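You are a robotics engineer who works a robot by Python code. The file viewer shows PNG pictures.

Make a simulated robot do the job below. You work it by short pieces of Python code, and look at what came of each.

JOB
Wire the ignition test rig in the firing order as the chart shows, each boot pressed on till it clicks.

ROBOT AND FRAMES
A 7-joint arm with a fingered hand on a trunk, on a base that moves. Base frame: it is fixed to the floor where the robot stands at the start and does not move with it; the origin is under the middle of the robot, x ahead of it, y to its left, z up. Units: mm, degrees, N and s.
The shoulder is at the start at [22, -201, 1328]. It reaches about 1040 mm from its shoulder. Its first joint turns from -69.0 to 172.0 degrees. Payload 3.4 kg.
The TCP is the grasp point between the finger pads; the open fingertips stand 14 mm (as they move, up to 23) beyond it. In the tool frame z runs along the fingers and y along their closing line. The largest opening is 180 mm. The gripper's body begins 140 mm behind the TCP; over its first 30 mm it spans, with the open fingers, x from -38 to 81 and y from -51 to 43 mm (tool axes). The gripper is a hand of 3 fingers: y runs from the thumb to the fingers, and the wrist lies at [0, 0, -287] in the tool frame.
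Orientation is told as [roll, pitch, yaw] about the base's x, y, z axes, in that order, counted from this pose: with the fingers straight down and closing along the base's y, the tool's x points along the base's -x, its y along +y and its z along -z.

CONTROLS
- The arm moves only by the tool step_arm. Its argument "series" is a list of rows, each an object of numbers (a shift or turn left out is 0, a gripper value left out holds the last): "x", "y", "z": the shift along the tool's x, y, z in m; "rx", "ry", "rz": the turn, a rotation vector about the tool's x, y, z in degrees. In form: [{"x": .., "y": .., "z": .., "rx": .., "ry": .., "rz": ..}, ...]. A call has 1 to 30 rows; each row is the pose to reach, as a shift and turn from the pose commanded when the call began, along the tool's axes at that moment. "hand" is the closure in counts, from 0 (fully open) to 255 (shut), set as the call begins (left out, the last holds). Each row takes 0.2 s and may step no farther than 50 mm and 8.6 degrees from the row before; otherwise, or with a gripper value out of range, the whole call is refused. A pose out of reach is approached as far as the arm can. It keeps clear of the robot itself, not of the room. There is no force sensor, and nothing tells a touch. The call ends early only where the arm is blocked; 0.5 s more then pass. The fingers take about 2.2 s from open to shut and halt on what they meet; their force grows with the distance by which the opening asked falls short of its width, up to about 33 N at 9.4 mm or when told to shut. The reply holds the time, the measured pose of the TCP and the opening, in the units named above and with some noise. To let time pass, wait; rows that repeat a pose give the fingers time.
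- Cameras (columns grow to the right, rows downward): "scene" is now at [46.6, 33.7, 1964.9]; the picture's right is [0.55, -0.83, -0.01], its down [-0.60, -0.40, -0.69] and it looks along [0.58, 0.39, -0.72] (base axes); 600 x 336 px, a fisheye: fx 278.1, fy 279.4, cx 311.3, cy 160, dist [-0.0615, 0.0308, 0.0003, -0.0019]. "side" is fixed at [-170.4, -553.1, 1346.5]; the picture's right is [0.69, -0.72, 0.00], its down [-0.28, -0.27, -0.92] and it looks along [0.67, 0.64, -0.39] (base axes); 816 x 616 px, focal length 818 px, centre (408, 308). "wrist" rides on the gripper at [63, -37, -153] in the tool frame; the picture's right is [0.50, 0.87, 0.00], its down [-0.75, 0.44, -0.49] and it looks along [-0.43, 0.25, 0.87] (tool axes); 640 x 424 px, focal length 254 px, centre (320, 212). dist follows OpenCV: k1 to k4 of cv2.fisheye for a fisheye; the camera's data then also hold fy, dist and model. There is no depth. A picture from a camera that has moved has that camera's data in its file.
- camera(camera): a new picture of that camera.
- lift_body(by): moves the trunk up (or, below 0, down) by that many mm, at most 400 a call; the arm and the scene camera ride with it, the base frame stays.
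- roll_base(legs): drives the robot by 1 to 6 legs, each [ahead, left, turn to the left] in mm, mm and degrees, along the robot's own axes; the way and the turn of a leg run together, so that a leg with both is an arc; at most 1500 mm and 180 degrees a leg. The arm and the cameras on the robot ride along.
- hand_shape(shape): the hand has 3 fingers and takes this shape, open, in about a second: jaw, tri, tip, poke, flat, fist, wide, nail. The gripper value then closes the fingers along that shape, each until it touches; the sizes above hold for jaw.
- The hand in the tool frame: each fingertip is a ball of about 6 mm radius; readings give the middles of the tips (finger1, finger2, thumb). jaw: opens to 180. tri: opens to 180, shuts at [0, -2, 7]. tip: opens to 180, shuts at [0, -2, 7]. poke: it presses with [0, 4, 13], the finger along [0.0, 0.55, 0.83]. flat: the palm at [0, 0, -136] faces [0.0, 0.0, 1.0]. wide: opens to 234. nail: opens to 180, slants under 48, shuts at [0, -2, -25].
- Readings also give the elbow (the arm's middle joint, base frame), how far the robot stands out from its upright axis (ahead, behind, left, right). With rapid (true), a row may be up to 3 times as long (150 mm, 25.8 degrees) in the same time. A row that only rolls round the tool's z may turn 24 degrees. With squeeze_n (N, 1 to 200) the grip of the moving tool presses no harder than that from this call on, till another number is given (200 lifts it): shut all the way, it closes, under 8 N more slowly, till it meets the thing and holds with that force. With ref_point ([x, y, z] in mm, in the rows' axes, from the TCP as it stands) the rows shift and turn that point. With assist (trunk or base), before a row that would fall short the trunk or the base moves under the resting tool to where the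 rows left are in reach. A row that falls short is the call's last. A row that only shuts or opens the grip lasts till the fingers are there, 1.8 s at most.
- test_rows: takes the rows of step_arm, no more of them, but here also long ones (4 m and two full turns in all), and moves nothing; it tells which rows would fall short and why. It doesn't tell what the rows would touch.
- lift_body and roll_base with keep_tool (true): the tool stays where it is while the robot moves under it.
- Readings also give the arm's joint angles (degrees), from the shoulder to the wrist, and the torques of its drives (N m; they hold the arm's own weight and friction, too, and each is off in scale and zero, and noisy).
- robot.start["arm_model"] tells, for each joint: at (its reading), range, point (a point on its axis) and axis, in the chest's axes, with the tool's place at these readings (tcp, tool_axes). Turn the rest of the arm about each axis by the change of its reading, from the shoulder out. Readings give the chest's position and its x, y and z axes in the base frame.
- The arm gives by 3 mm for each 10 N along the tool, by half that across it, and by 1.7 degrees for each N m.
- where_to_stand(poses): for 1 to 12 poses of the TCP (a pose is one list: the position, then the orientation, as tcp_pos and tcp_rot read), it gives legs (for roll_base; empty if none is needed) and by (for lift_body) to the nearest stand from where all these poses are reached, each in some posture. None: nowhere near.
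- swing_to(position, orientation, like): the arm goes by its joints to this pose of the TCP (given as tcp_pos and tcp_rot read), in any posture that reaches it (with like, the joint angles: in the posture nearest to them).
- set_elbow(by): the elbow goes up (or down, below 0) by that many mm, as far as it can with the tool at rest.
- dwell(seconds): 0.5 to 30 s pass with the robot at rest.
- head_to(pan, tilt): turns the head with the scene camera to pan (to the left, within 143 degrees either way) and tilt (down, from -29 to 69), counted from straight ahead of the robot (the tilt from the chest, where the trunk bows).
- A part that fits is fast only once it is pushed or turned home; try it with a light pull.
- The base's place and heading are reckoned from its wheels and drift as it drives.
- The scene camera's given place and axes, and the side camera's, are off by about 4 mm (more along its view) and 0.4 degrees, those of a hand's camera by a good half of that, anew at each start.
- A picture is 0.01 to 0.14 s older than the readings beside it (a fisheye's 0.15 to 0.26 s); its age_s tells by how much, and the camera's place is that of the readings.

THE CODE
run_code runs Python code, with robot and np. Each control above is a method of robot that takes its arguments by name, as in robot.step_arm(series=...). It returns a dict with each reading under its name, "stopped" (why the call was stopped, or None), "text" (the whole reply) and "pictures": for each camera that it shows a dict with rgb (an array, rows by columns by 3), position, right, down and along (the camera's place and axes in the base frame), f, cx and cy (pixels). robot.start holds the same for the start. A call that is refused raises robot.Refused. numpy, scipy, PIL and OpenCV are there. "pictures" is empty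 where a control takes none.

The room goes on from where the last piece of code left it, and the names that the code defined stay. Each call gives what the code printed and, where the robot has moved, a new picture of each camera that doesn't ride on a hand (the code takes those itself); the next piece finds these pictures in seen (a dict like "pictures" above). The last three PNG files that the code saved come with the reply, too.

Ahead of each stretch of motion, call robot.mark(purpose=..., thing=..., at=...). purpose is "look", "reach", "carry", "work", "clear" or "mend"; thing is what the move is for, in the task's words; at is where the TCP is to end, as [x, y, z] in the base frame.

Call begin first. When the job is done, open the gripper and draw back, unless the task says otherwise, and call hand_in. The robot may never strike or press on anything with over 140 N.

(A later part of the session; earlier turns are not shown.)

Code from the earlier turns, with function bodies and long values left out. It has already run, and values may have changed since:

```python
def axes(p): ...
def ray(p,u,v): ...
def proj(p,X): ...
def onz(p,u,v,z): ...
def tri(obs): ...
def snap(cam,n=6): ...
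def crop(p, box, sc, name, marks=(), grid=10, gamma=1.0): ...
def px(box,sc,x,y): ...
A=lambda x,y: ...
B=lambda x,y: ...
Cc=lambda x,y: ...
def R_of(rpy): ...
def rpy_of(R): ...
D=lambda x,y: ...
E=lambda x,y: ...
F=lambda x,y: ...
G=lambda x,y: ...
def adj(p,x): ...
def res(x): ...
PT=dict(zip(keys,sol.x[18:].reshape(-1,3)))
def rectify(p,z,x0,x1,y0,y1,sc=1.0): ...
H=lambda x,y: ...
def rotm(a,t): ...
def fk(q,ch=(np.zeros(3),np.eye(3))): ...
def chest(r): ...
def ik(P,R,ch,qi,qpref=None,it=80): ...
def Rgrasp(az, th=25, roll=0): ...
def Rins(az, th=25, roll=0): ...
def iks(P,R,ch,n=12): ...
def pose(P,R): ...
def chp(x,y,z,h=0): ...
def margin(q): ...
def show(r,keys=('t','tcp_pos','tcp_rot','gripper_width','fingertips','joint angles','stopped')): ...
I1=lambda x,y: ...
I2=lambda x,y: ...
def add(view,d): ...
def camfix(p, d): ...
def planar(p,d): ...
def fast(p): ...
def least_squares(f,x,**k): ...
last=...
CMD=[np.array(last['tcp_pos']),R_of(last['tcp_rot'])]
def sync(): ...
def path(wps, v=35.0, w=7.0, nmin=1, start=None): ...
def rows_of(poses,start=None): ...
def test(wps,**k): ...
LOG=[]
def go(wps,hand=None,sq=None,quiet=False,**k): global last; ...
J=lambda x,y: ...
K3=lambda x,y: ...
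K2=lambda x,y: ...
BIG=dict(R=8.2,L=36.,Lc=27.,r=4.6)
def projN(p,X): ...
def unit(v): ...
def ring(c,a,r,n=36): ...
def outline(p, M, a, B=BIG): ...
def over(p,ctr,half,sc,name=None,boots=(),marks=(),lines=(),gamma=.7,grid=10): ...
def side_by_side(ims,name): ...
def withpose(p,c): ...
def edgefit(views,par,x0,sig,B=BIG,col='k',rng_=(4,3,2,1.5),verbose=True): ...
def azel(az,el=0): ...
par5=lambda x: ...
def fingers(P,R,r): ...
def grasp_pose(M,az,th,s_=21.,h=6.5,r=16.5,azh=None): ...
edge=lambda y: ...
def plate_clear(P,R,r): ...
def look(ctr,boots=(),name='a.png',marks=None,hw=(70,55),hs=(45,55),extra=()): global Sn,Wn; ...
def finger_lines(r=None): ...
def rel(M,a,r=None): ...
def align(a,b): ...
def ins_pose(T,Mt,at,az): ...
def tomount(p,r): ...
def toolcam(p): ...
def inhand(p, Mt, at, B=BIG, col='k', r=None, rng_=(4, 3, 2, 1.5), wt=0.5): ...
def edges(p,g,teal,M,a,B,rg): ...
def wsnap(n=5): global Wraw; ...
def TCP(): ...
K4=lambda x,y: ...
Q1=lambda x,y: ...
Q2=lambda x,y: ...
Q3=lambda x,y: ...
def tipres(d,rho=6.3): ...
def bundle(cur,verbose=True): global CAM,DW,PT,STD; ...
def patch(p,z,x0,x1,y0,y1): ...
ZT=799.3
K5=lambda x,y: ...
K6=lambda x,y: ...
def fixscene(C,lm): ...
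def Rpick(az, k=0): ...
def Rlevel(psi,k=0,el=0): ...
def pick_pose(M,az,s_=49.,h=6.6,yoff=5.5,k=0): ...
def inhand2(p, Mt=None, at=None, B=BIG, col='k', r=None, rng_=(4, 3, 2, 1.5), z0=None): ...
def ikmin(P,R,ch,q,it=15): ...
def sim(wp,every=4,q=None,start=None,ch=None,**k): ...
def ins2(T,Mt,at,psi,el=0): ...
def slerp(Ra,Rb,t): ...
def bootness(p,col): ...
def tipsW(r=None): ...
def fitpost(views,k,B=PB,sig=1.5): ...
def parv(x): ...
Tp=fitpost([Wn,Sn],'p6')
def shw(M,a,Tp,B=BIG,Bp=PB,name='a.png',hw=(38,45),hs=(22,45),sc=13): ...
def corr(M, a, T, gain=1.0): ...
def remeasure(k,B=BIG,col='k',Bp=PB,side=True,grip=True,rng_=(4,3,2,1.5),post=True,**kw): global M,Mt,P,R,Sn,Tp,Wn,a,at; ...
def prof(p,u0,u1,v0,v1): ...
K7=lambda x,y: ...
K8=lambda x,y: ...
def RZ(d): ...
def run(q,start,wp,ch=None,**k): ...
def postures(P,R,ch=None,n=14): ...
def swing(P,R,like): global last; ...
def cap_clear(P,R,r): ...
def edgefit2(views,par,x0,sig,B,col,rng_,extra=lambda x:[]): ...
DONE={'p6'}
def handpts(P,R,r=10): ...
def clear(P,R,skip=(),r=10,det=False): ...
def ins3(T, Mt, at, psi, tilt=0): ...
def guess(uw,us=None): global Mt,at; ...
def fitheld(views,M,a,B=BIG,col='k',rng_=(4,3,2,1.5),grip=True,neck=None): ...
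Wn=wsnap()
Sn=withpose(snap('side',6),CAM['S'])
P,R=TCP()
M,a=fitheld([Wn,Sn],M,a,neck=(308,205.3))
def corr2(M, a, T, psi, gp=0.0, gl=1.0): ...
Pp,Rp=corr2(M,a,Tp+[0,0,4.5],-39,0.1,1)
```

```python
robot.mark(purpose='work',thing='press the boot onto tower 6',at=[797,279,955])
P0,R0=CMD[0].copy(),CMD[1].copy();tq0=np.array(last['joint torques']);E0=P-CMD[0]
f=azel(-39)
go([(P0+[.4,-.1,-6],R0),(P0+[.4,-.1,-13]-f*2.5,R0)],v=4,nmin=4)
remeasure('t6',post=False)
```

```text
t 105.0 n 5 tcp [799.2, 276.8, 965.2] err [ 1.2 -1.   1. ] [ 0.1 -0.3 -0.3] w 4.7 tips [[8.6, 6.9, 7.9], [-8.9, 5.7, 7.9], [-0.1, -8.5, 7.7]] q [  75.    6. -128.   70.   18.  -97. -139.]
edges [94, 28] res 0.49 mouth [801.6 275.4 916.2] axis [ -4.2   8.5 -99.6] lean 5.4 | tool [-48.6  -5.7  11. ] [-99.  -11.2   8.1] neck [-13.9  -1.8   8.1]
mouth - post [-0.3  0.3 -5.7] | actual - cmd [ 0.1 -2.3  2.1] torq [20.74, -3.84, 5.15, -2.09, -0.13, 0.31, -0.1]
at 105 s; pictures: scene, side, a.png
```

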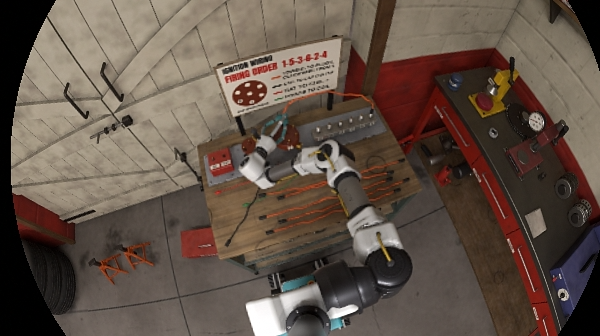

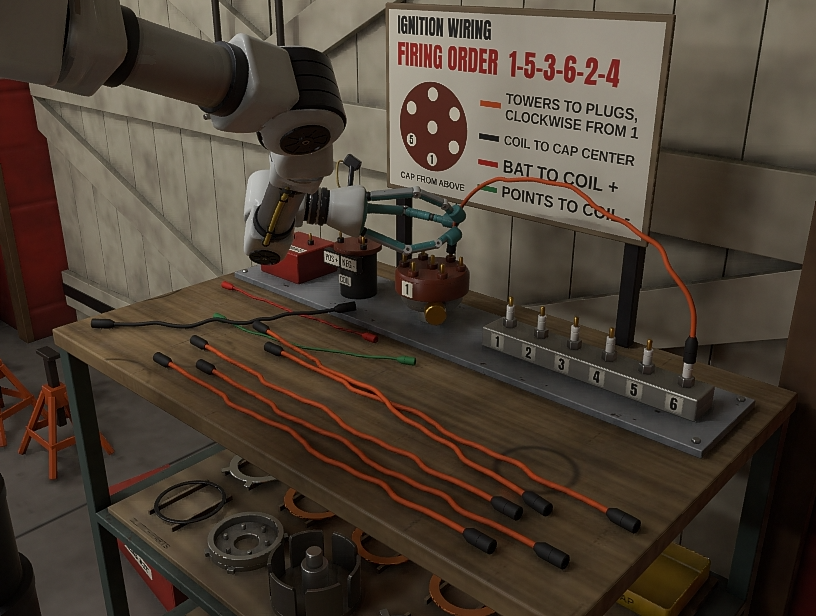

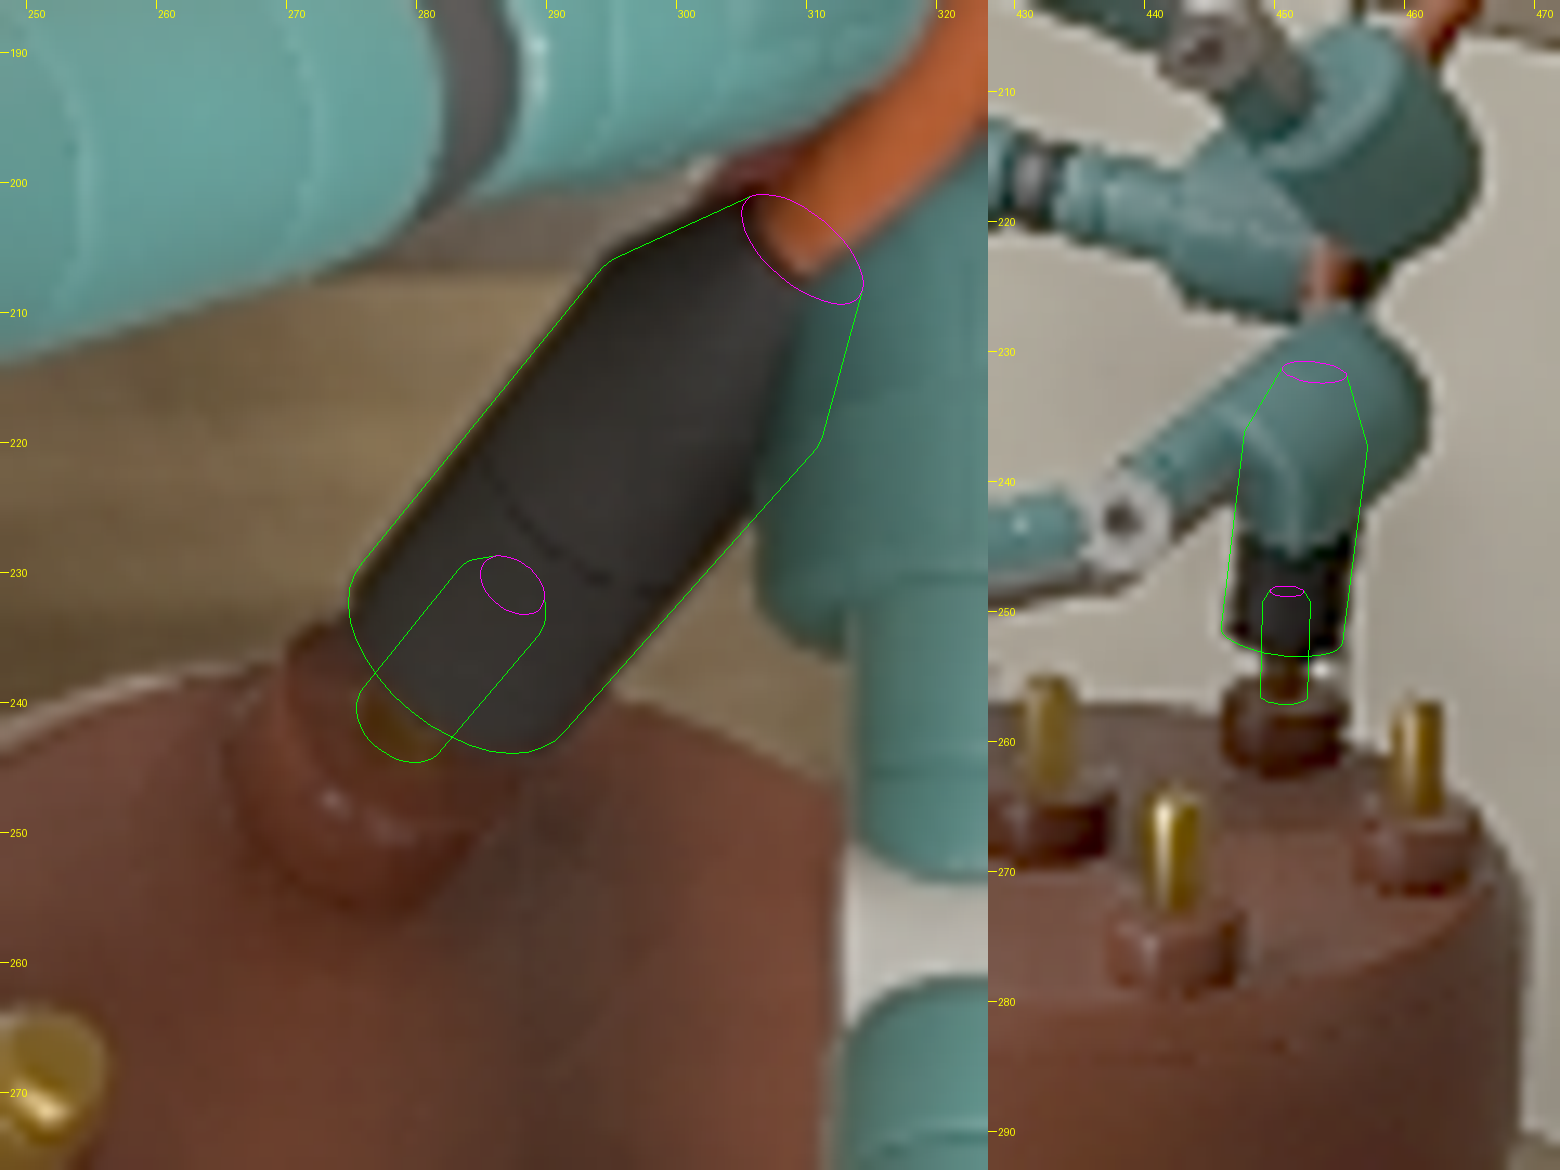

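```python
P1=CMD[0].copy()
go([(P1+[-1.3,2.4,-8],R0),(P1+[-1.5,2.8,-17],R0)],v=4,nmin=5)
remeasure('t6',post=False)
```

```text
t 106.5 n 6 tcp [798.2, 280.0, 955.5] err [ 1.7 -0.6  8.3] [-0.1 -0.9 -0.2] w 3.9 tips [[8.6, 6.9, 7.9], [-6.0, 6.4, 6.5], [0.0, -8.1, 8.3]] q [  74.    5. -129.   67.   17.  -97. -138.]
edges [79, 29] res 0.47 mouth [801.7 276.  909.9] axis [  2.8   3.2 -99.9] lean 2.4 | tool [-45.   -3.9  13.1] [-98.1 -11.   15.8] neck [-10.7  -0.    7.6]
mouth - post [ -0.2   1.  -12.1] | actual - cmd [ 0.1 -1.4  9.4] torq [13.39, -3.22, 2.91, 0.34, 2.06, 2.61, -0.07]
at 107 s; pictures: scene, side, a.png
```

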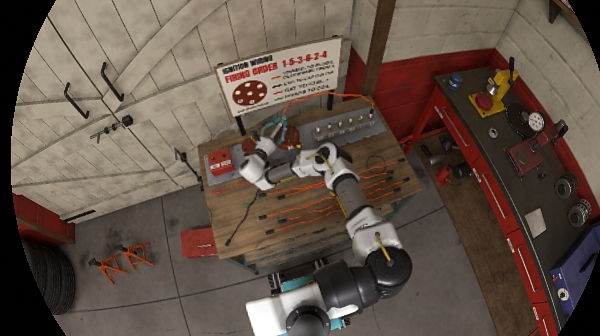

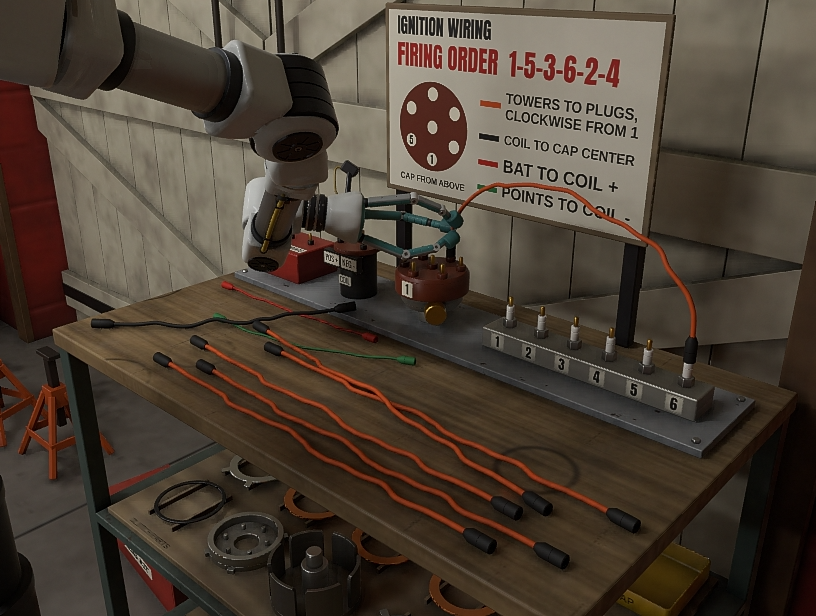

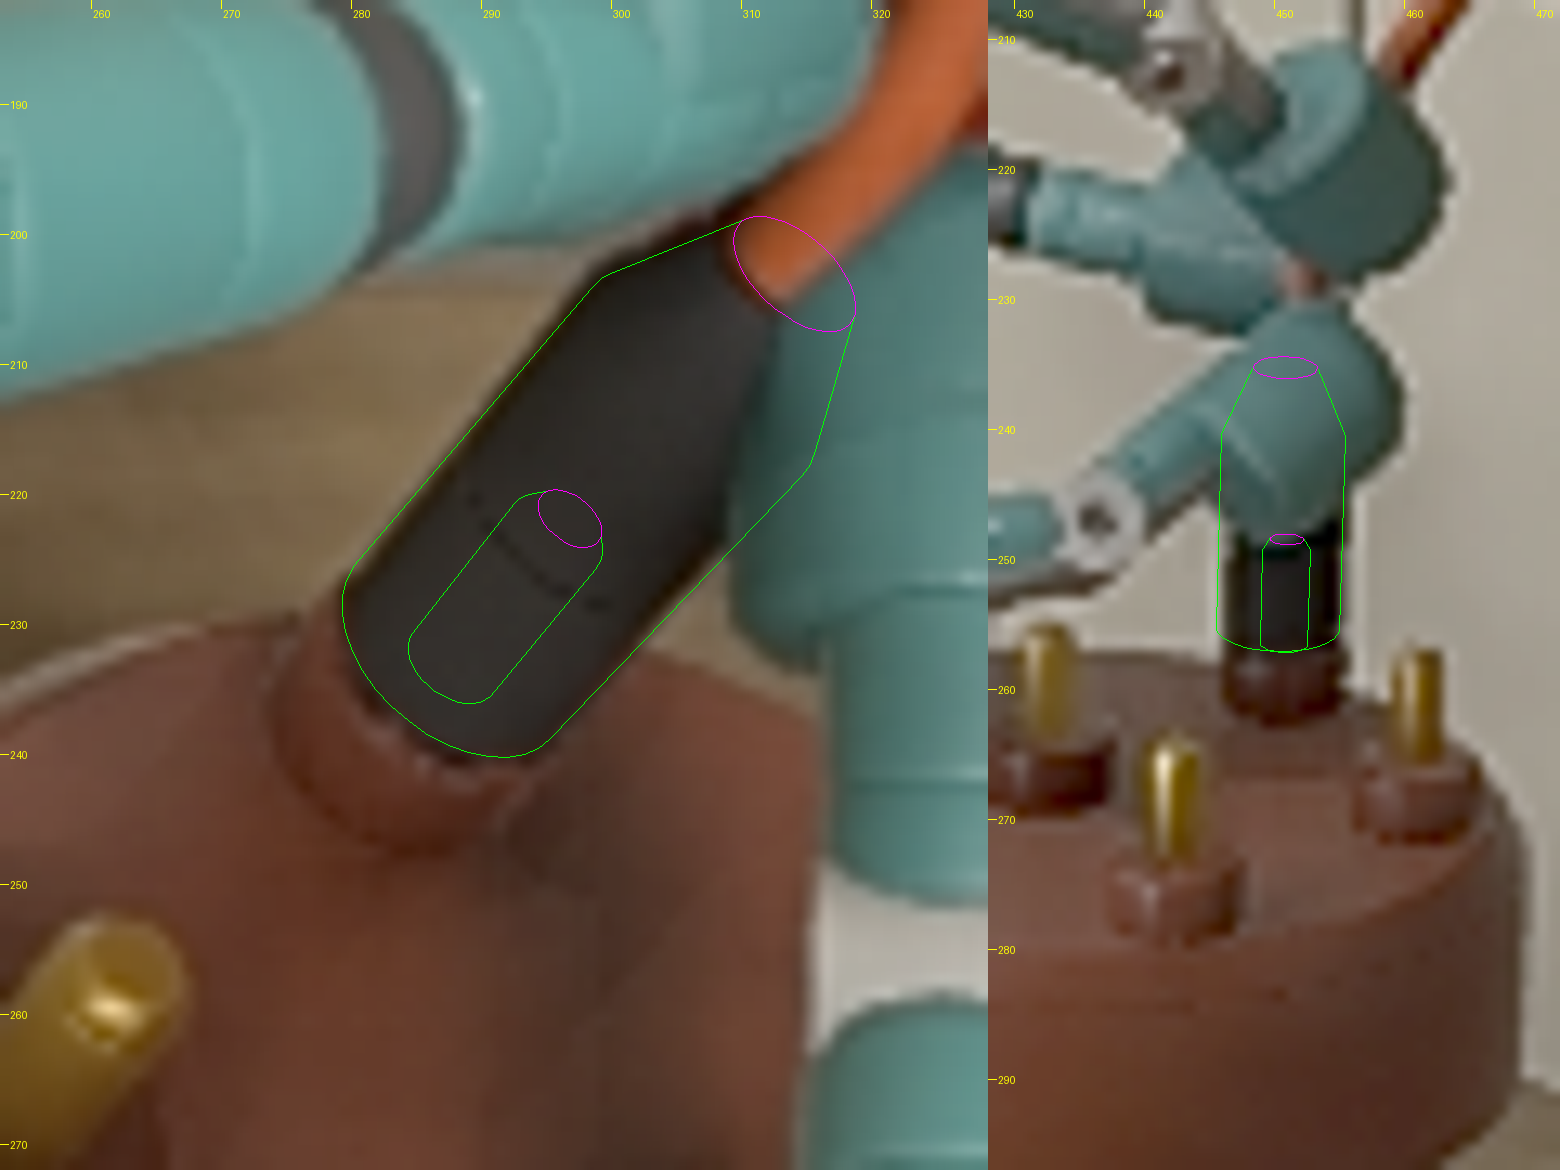

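```python
robot.mark(purpose='work',thing='light pull on the boot at tower 6',at=[797,280,964])
P2=CMD[0].copy()
go([(P2+[0,0,17],R0)],v=6,nmin=3)
remeasure('t6',post=False);print(np.array(last['joint torques'])-tq0)
```

```text
t 107.7 n 4 tcp [796.2, 279.7, 960.2] err [-0.3 -0.9 -4. ] [ 0.2  0.1 -0.2] w 3.8 tips [[8.6, 6.9, 7.9], [-6.8, 7.0, 7.6], [0.0, -8.1, 8.3]] q [  75.    6. -128.   70.   18.  -98. -139.]
edges [80, 32] res 0.46 mouth [801.5 276.1 910.8] axis [  2.6   6.  -99.8] lean 3.8 | tool [-49.5  -5.2  13.8] [-97.8 -13.9  15.3] neck [-15.2  -0.3   8.4]
mouth - post [ -0.4   1.  -11.2] | actual - cmd [ 0.2 -2.3 -2. ] torq [27.14, -2.42, 6.59, -2.63, -1.53, -1.68, -0.15]
[ 3.3  1.3  1.5 -0.1 -0.7 -0.9  0.1]
at 108 s; pictures: scene, side, a.png
```

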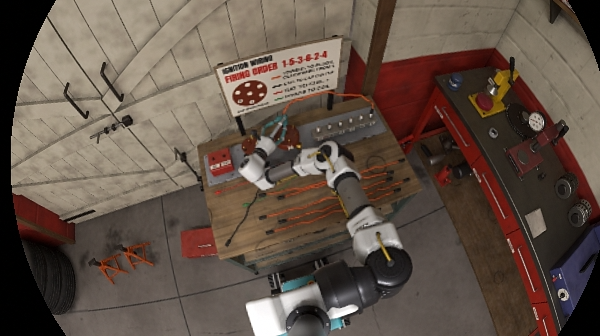

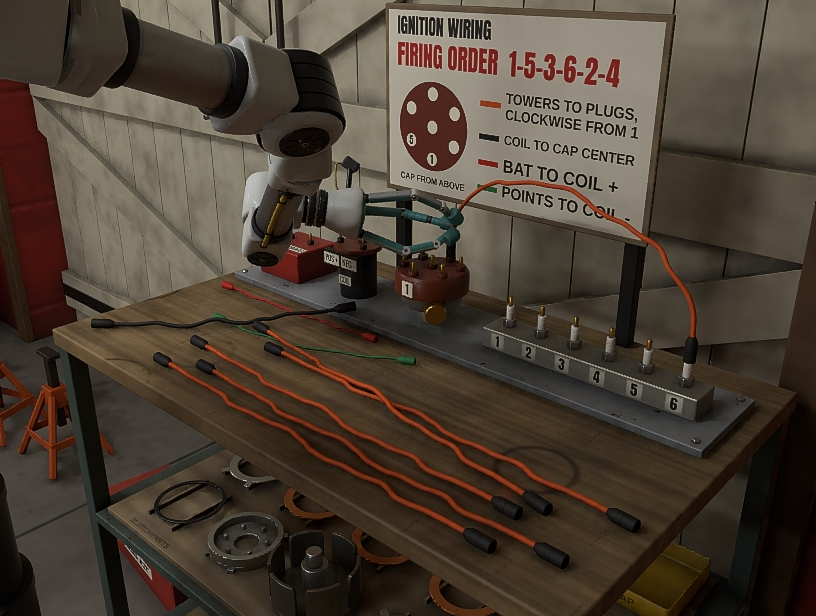

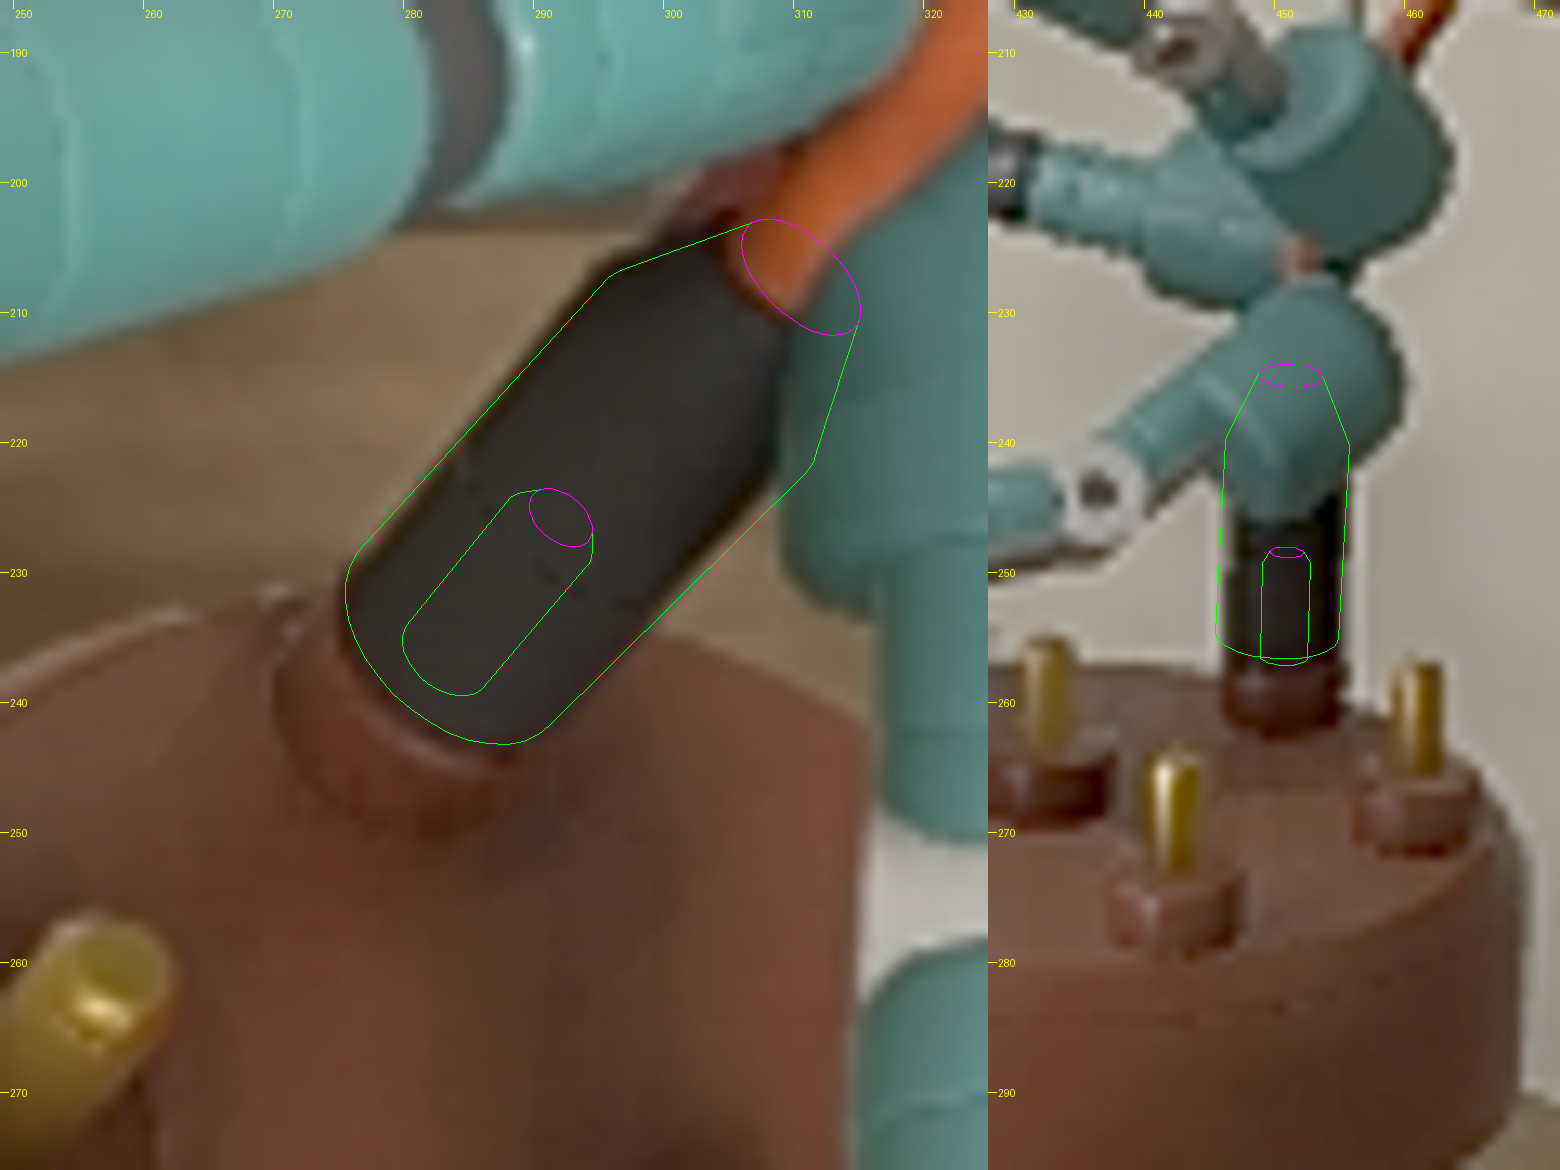

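```python
DONE.add('t6')
for r_ in (10,16,20,24): print(r_,clear(P,R,skip=('t6',),r=r_))
for d in (15,30,45,60):
    for up in (0,10,20): print(d,up,clear(P-R[:,2]*d+[0,0,up],R,r=20))
for l in LOG[-60:]:
    if l.get('fingertips') and np.linalg.norm(l['fingertips'][0][:2])>15: print(l['t'],l['gripper_width'],l['fingertips'])
Sn=withpose(snap('side',8),CAM['S']);Cn=snap('scene',6)
crop(Sn,[60,270,440,420],4,'a.png',gamma=.7,grid=20)
crop(Sn,[440,460,680,590],6,'b.png',gamma=.7,grid=20)
crop(Cn,[190,90,440,280],6,'c.png',gamma=.7,grid=20)
```

```text
10 [('tc', 7.6), ('t5', 8.5), ('cap', 17.5)]
16 [('tc', 3.1), ('t5', 9.0), ('cap', 15.5)]
20 [('tc', 0.3), ('t5', 9.6), ('cap', 14.2)]
24 [('tc', -2.4), ('t5', 10.4), ('cap', 12.9)]
15 0 [('tc', 8.7), ('t5', 9.1), ('t6', 9.1)]
15 10 [('t5', 15.5), ('t6', 15.5), ('tc', 17.5)]
15 20 [('t5', 23.8), ('t6', 24.0), ('tc', 26.3)]
30 0 [('t5', 9.9), ('tc', 18.1), ('t6', 21.8)]
30 10 [('t5', 17.9), ('tc', 26.5), ('t6', 26.6)]
30 20 [('t5', 26.8), ('t6', 33.3), ('t1', 34.5)]
45 0 [('t5', 11.9), ('cap', 26.4), ('t1', 26.9)]
45 10 [('t5', 20.5), ('t1', 32.4), ('tc', 35.8)]
45 20 [('t5', 29.9), ('t1', 39.4), ('tc', 44.4)]
60 0 [('t5', 17.6), ('cap', 30.6), ('t1', 34.9)]
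60 10 [('t5', 26.5), ('t1', 40.0), ('cap', 40.6)]
60 20 [('t5', 35.7), ('t1', 46.5), ('cap', 50.6)]
13.4 31.3 [[18.8, 11.1, 7.0], [-19.9, 11.9, 7.1], [-0.4, -22.2, 7.1]]
15.0 27.8 [[17.8, 10.1, 7.1], [-18.4, 9.5, 7.1], [0.2, -19.9, 7.0]]
16.0 27.0 [[17.8, 10.1, 7.1], [-15.7, 7.3, 7.0], [0.2, -19.9, 7.0]]
17.3 28.7 [[17.8, 10.1, 7.1], [-18.3, 12.5, 7.1], [0.2, -19.9, 7.0]]
21.4 27.9 [[18.3, 9.5, 7.6], [-18.3, 8.8, 7.1], [0.3, -21.1, 7.0]]
33.7 32.8 [[18.8, 10.6, 7.4], [-19.9, 11.1, 7.0], [-0.3, -21.9, 6.8]]
35.1 32.8 [[18.8, 10.6, 7.4], [-19.9, 11.1, 7.0], [-0.3, -21.9, 6.8]]
53.0 36.5 [[19.6, 11.6, 6.7], [-26.3, 13.8, 8.2], [0.5, -23.0, 6.9]]
55.0 34.2 [[19.6, 11.6, 6.7], [-20.0, 11.7, 7.4], [0.5, -23.0, 6.9]]
62.1 33.7 [[19.6, 11.6, 6.7], [-20.0, 11.7, 7.4], [0.5, -23.0, 6.9]]
63.9 20.3 [[13.4, 8.3, 7.1], [-14.0, 8.0, 6.2], [-0.4, -16.1, 6.7]]
65.2 20.3 [[13.4, 8.3, 7.1], [-14.0, 8.0, 6.2], [-0.4, -16.1, 6.7]]
75.7 35.8 [[21.4, 12.7, 6.8], [-21.4, 11.5, 7.7], [0.3, -23.7, 6.7]]
79.4 26.4 [[16.4, 10.1, 7.2], [-17.4, 10.3, 7.0], [-0.3, -20.0, 7.1]]
80.5 26.7 [[16.4, 10.1, 7.2], [-17.4, 10.3, 7.0], [-0.3, -20.0, 7.1]]
at 108 s; pictures: a.png, b.png, c.png
```

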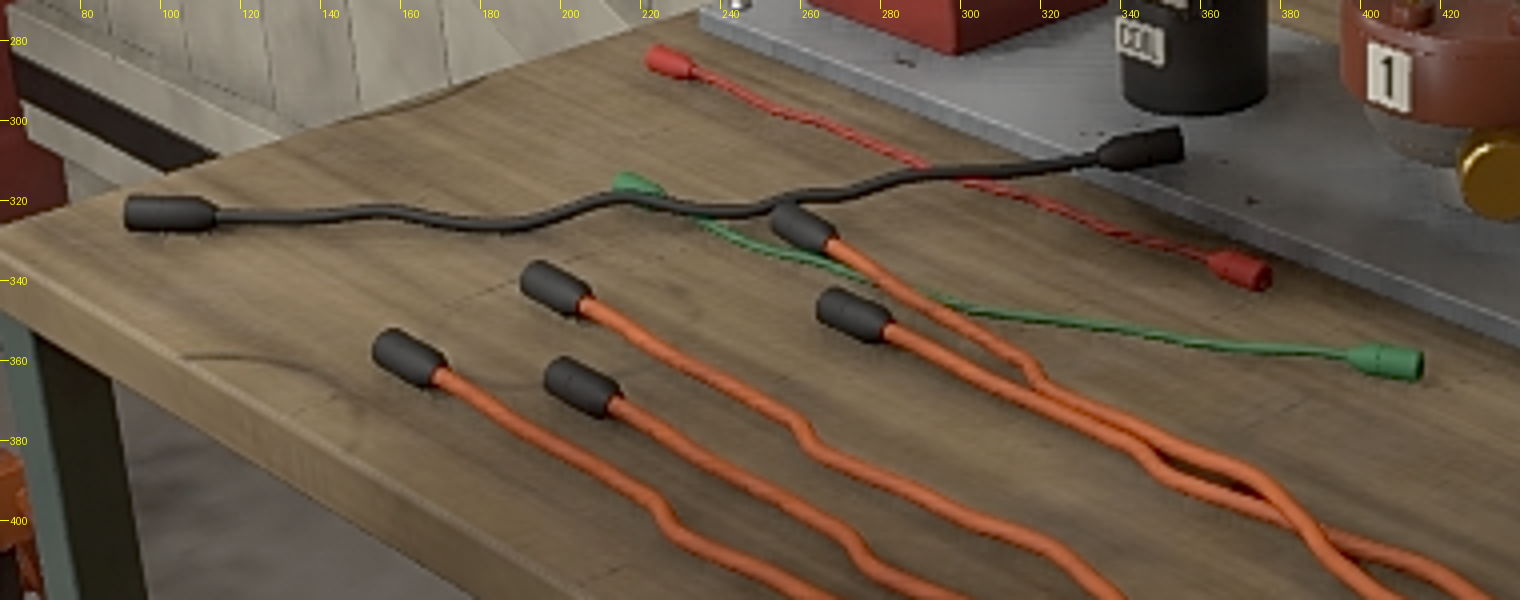

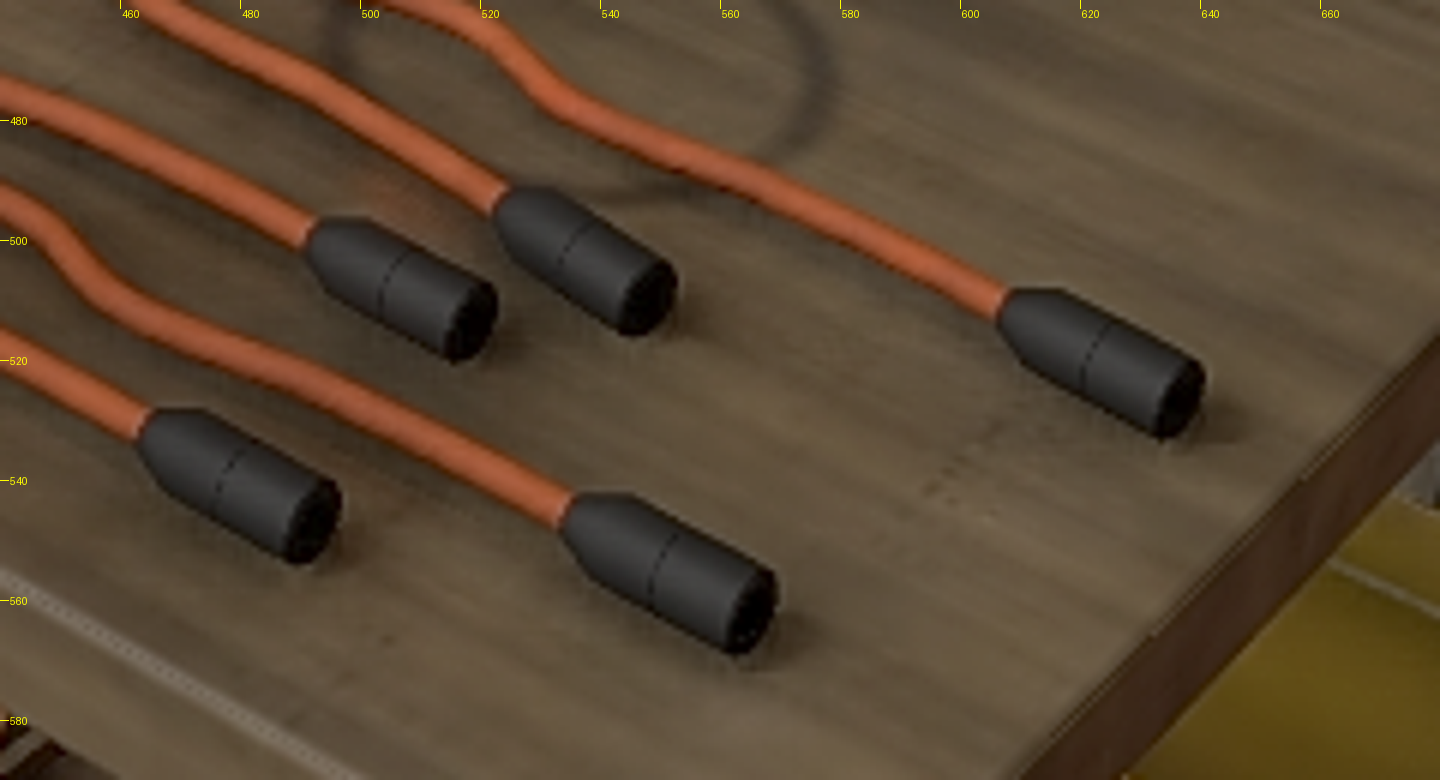

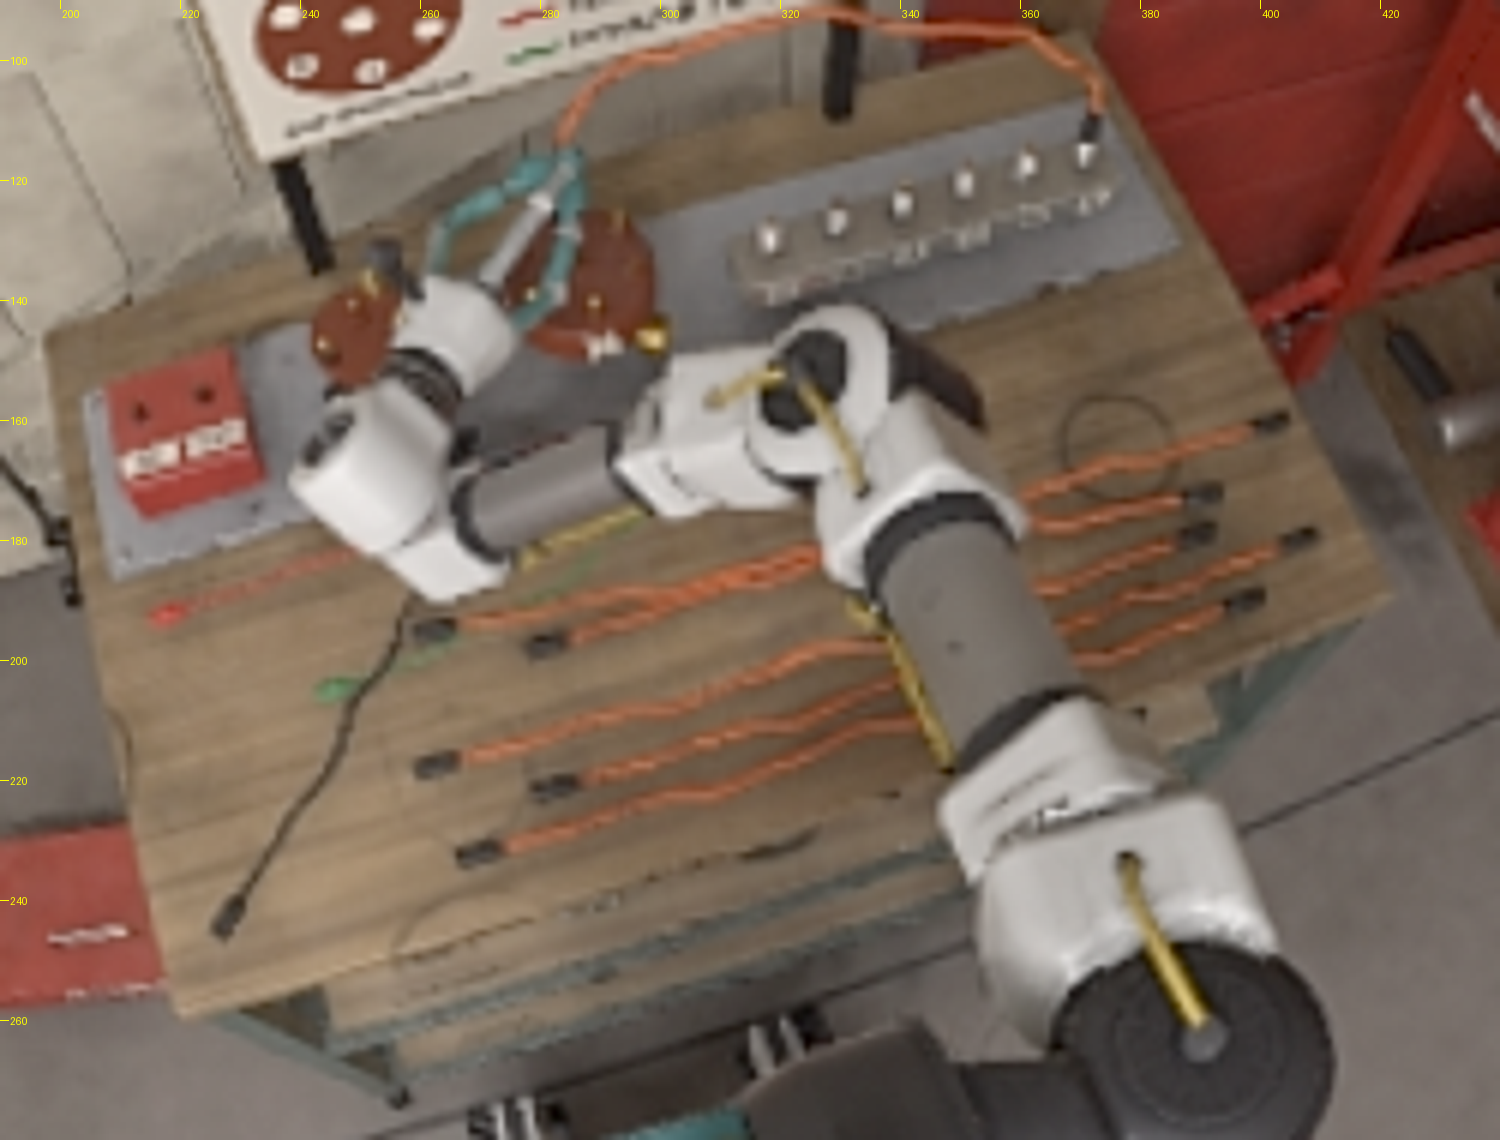

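```python
def lying(um,un,B=BIG,col='k',views=None,z=None,sig=(4,4,.5,8,3)):
    # first guess from the side picture: pixels of the mouth and the neck
    z=ZT+B['R'] if z is None else z
    m=onz(Sn,*um,z);n=onz(Sn,*un,z);d=m-n;az=np.degrees(np.arctan2(d[1],d[0]));c=(m+n)/2
    x=edgefit2(views or [Sn],par5,np.r_[c+azel(az)*B['L']/2,az,0],list(sig),B,col,(3,2,1.5));print('len',np.linalg.norm(d).round(1),x);return x
xaL=lying((255.5,323),(267.5,329.5));xaR=lying((548.3,509.3),(523,493.5))
side_by_side([over(Sn,xaL[:3],(25,20),14,boots=[(*par5(xaL),BIG)]),over(Sn,xaR[:3]+[0,17,0],(25,20),14,boots=[(*par5(xaR),BIG)])],'a.png')
Mt0=np.array([-49.5,-4.5,8.8]);at0=unit([-1,-.08,.02])
for psi in range(-60,61,8):
    print(psi,[clear(*ins3(PT['t2']+[0,0,-15],Mt0,at0,psi,tl),skip=('t2',),r=12)[:2] for tl in (8,14)])
```

```text
edges [40] res 0.35 len 35.1 [548.3 477.7 807.   82.2   1.3]
edges [76] res 0.38 len 37.1 [ 464.7 -154.6  807.   -98.8    1. ]
-60 [[('t1', -0.7), ('t6', 10.0)], [('t1', 2.6), ('t4', 11.8)]]
-52 [[('t1', -7.7), ('t4', 6.5)], [('t1', -0.0), ('t4', 8.2)]]
-44 [[('t1', -0.9), ('t4', 2.6)], [('t1', 3.6), ('t4', 4.6)]]
-36 [[('t4', -1.2), ('t1', 10.2)], [('t4', 2.7), ('t1', 12.7)]]
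-28 [[('t4', -1.4), ('cap', 13.4)], [('t4', 2.7), ('t6', 14.7)]]
-20 [[('t4', 0.7), ('cap', 15.2)], [('t4', 4.3), ('t6', 16.5)]]
-12 [[('t4', 5.9), ('cap', 17.0)], [('t4', 8.3), ('t6', 18.2)]]
-4 [[('t4', 11.7), ('cap', 18.9)], [('t4', 13.7), ('t6', 19.5)]]
4 [[('t4', 17.8), ('cap', 20.6)], [('t4', 19.6), ('t6', 20.1)]]
12 [[('cap', 22.1), ('t6', 23.4)], [('t6', 20.0), ('cap', 24.9)]]
20 [[('cap', 23.5), ('t6', 24.0)], [('t6', 20.1), ('cap', 26.1)]]
28 [[('t6', 24.9), ('cap', 25.0)], [('t6', 20.5), ('cap', 27.3)]]
36 [[('t6', 26.0), ('cap', 26.5)], [('t6', 21.3), ('cap', 28.4)]]
44 [[('t6', 27.3), ('cap', 27.4)], [('t6', 22.5), ('cap', 29.1)]]
52 [[('cap', 28.2), ('t6', 28.8)], [('t6', 23.9), ('cap', 29.7)]]
60 [[('p1', 28.6), ('t6', 28.8)], [('t6', 24.7), ('cap', 30.1)]]
at 108 s; pictures: a.png
```

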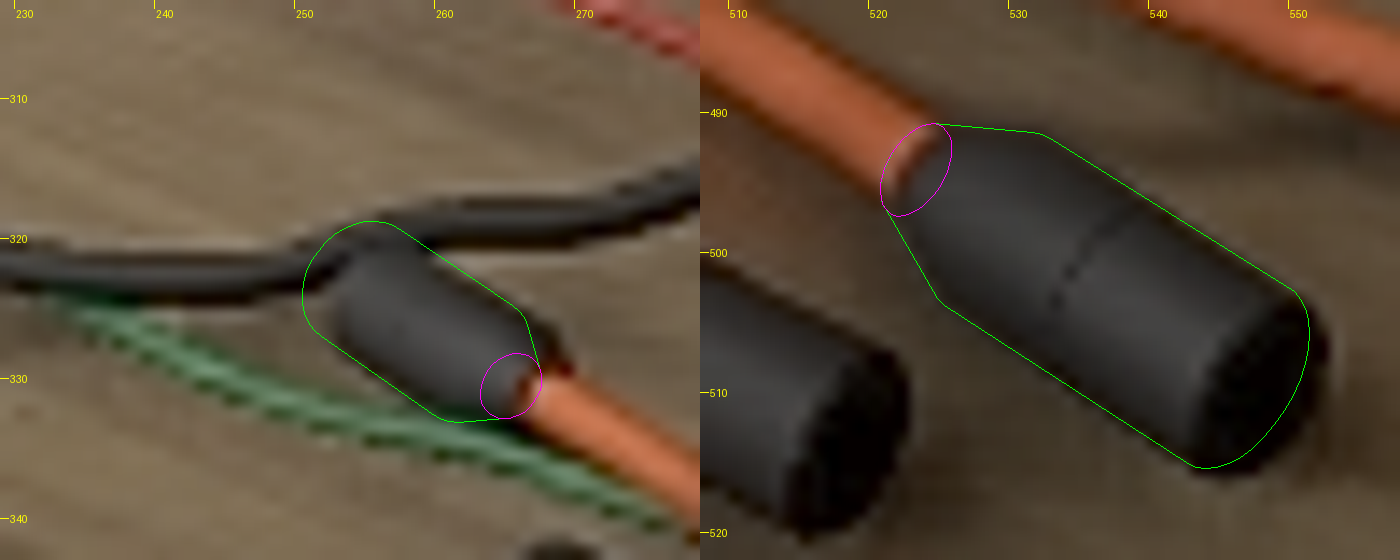

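```python
im=crop(Sn,[225,305,315,355],16,'a.png',gamma=.7,grid=5)
for uv in [(232,324),(240,329),(250,332),(260,333.8),(270,337),(280,340),(295,345)]: print('green',onz(Sn,*uv,ZT+2))
for uv,z in [((256.3,324),7.75),((267.5,329.5),7.75),((273,333),7),((279,338),7),((286,342.5),6)]: print('orange',onz(Sn,*uv,ZT+z))
for uv in [(240,322.5),(250,321.5),(260,318.5),(270,317.5)]: print('black',onz(Sn,*uv,ZT+3.5))
```

```text
green [527.9 513.3 801.3]
green [525.1 487.1 801.3]
green [529.2 465.7 801.3]
green [536.1 448.3 801.3]
green [539.7 426.9 801.3]
green [543.6 406.4 801.3]
green [548.2 374.8 801.3]
orange [548.1 473.5 807. ]
orange [547.3 442.6 807. ]
orange [545.9 426.7 806.3]
orange [540.7 404.7 806.3]
orange [539.1 385.3 805.3]
black [538.8 505.9 802.8]
black [552.7 497.3 802.8]
black [571.9 495.5 802.8]
black [586.1 486.8 802.8]
at 108 s; pictures: a.png
```

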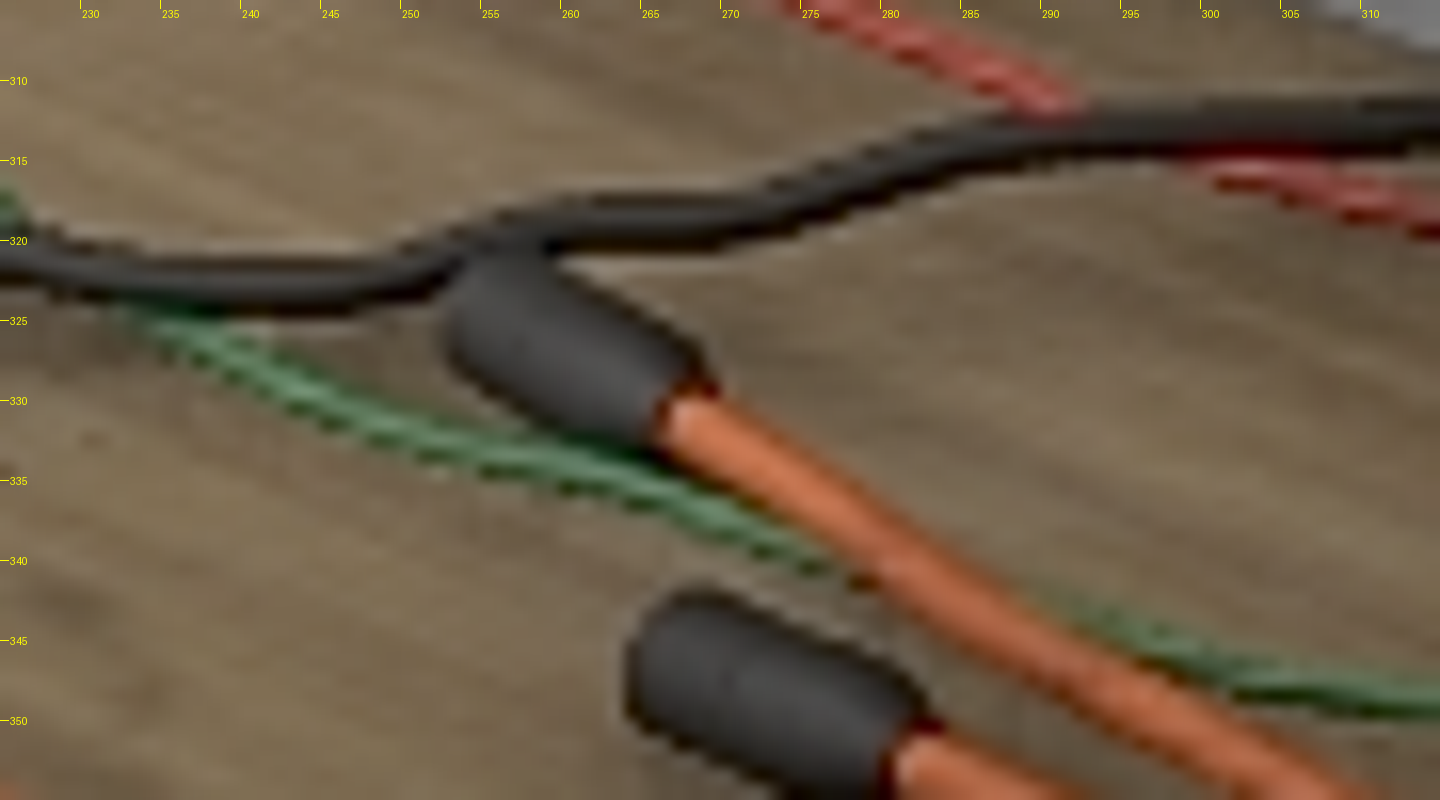

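```python
def segd(p,a,b):
    d=b-a;t=np.clip((p-a)@d/(d@d),0,1);return np.linalg.norm(p-a-t[:,None]*d,axis=1)
def vis(X,P,R,pts=None,r=10):
    c=CAM['S']['position'];f=handpts(P,R,r);o=(segd(f[:,:3],c,np.array(X,float))-f[:,3]).min()
    if pts is None: return round(o,1)
    arm=np.vstack([np.linspace(pts[1],pts[3],12),np.linspace(pts[3],pts[5],12)])
    return round(o,1),round((segd(arm,c,np.array(X,float))-62).min())
MaL=np.array([548.2,475.5,807]);azL=88.
Pk,Rk=pick_pose(MaL,azL,48,7.8,5)
q0=np.array(last['joint angles'])
Pr=CMD[0]-CMD[1][:,2]*55+[0,0,15]
wp1=[(Pr,CMD[1]),(np.array([640,380,985.]),slerp(CMD[1],Rk,.5)),(Pk+[5,-3,90],Rk),(Pk+[0,0,35],Rk)]
q1,*o=run(q0,CMD,wp1+[(Pk,Rk)]);print(q1.round(),o[:4])
for psi in (-36,-28,-20,-12,-4,4,70):
    Ph,Rh=ins3(PT['t2']+[0,0,12],Mt0,at0,psi,11)
    wp2=[(Pk+[0,-2,50],Rk),(np.array([610,370,950.]),slerp(Rk,Rh,.4)),(np.array([720,270,1000.]),slerp(Rk,Rh,.9)),(Ph,Rh)]
    q2,mg,mx,me,q6,pts=run(q1,(Pk,Rk),wp2)
    print(psi,q2.round(),round(mg),round(mx),round(me,1),round(q6),'vis',vis(PT['t2']+[0,0,12],Ph,Rh,pts),vis(PT['t2']+[0,0,-5],Ph,Rh),vis(PT['t2']+[0,0,4],Ph-[0,0,8],Rh))
```

```text
[-63. 133.  77.  15.  85.  21. -16.] [np.float64(-10.0), np.float64(344.0), np.float64(1141.523950618133), np.float64(2.205175239116741)]
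-36 [-52.  65. -34.  26.  66.  86. -75.] 0 57 159.3 51 vis (np.float64(19.0), 140) 31.3 18.8
-28 [-54.  59. -34.  32.  65.  93. -76.] 0 57 158.7 52 vis (np.float64(16.1), 122) 28.1 15.9
-20 [-55.  53. -34.  37.  64. 101. -77.] 0 57 159.0 52 vis (np.float64(12.5), 104) 25.0 12.4
-12 [-57.  48. -33.  41.  62. 110. -77.] 0 57 158.4 52 vis (np.float64(8.8), 91) 21.8 8.6
-4 [-55.  42. -37.  43.  61. 115. -73.] 0 57 158.6 53 vis (np.float64(5.4), 69) 17.3 5.2
4 [-45.  35. -50.  44.  59. 115. -63.] 0 57 158.8 53 vis (np.float64(0.5), 41) 10.5 0.3
70 [-19.  46. -71.   2. -71. 108.  72.] -10 97 364.1 54 vis (np.float64(20.2), -4) 34.6 19.5
at 108 s; pictures: none, as the robot has not moved
```

```python
print([j['range'] for j in robot.start['arm_model']['joints']] if 'joints' in robot.start['arm_model'] else robot.start['arm_model'])
q1=sim(wp1+[(Pk,Rk)],every=1)
```

```text
{'at': [-7.39, 103.29, 11.3, 120.65, -77.18, 86.26, 122.38], 'range': [[-66.0, 170.0], [-23.0, 147.0], [-147.0, 147.0], [2.0, 144.0], [-164.0, 164.0], [-115.0, 115.0], [-172.0, 172.0]], 'point': [[18.1, -118.4, 1.3], [18.1, -193.3, 1.7], [21.4, -305.5, 28.7], [61.3, -565.8, 93.7], [174.2, -531.2, 93.9], [342.2, -346.1, 77.7], [342.6, -346.6, 22.7]], 'axis': [[0.0, -1.0, 0.0058], [-0.9919, 0.0008, 0.1272], [0.0292, -0.9719, 0.2337], [-0.0731, 0.2311, 0.9702], [0.8428, 0.5345, -0.0638], [-0.5362, 0.844, -0.0128], [0.008, -0.0101, -0.9999]], 'slides': [False, False, False, False, False, False, False], 'tcp': [344.5, -349.0, -209.5], 'tool_axes': [[-1.0, -0.0009, -0.008], [-0.0008, 0.9999, -0.0101], [0.008, -0.0101, -0.9999]]}
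    [785. 290. 972.] [ 170.  147.  147.  144.  164. -115. -172.] wrist [  28.  219. 1362.] elbow [-142.  545. 1346.]
    [761. 310. 987.] [ 170.  147.  147.  144.  164. -115. -147.] wrist [  28.  219. 1362.] elbow [-142.  545. 1346.]
    [733. 329. 988.] [ 170.  147.  147.  144.  164. -115. -116.] wrist [  28.  219. 1362.] elbow [-142.  545. 1346.]
    [709. 343. 988.] [ 170.  147.   99.  144.  151. -115.  154.] wrist [  12.  213. 1349.] elbow [-140.  547. 1320.]
    [693. 353. 988.] [ 170.  147. -147.    2. -164.  115. -172.] wrist [-273.  801. 1596.] elbow [-117.  557. 1368.]
    [679. 360. 987.] [  91.  147.  147.  144.  164. -115.  172.] wrist [  83.  219. 1362.] elbow [  35.  547. 1523.]
    [668. 366. 987.] [ -53.  147.   76.  144.  164. -106. -172.] wrist [  94.  213. 1308.] elbow [ 201.  552. 1212.]
    [657. 371. 986.] [ -66.  147.   64.   46.  164. -115.   65.] wrist [ 539.  530. 1208.] elbow [ 172.  555. 1188.]
    [646. 377. 985.] [ -66.  147.   69.   47.  164. -115.   64.] wrist [ 538.  513. 1178.] elbow [ 172.  553. 1186.]
    [636. 382. 985.] [ -58.  147.   79.   48.  164. -115.   63.] wrist [ 551.  482. 1184.] elbow [ 190.  552. 1198.]
    [625. 388. 982.] [ -46.  147.   93.   50.  164. -115.   63.] wrist [ 566.  442. 1200.] elbow [ 215.  549. 1222.]
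    [613. 393. 978.] [ -29.  147.  113.   52.  164. -115.   63.] wrist [ 576.  405. 1219.] elbow [ 239.  547. 1262.]
    [600. 399. 972.] [  -6.  147.  142.   52.  164. -115.   64.] wrist [ 578.  403. 1236.] elbow [ 251.  547. 1325.]
    [587. 405. 963.] [   1.  147.  147.   54.  164. -115.   63.] wrist [ 577.  401. 1261.] elbow [ 250.  548. 1344.]
    [573. 412. 950.] [   2.  147.  147.   55.  164. -115.   63.] wrist [ 573.  390. 1269.] elbow [ 249.  548. 1348.]
    [558. 419. 931.] [   1.  147.  147.   57.  164. -112.   62.] wrist [ 567.  381. 1261.] elbow [ 250.  548. 1345.]
    [546. 425. 900.] [  -2.  147.  147.   57.  164. -112.   62.] wrist [ 562.  379. 1238.] elbow [ 250.  548. 1336.]
    [542. 427. 866.] [  -5.  147.  147.   56.  164. -115.   63.] wrist [ 562.  389. 1209.] elbow [ 250.  548. 1325.]
    [542. 428. 831.] [ -10.  147.  147.   53.  164. -115.   64.] wrist [ 559.  406. 1169.] elbow [ 250.  548. 1309.]
    [542. 428. 814.] [ -12.  147.  147.   51.  164. -115.   64.] wrist [ 557.  416. 1149.] elbow [ 249.  548. 1302.]
 end [ -12.  147.  147.   51.  164. -115.   64.] n 20 max step 344 err 1590.8 wrist [ 557.  416. 1149.] elbow [ 249.  548. 1302.]
at 108 s; pictures: none, as the robot has not moved
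```

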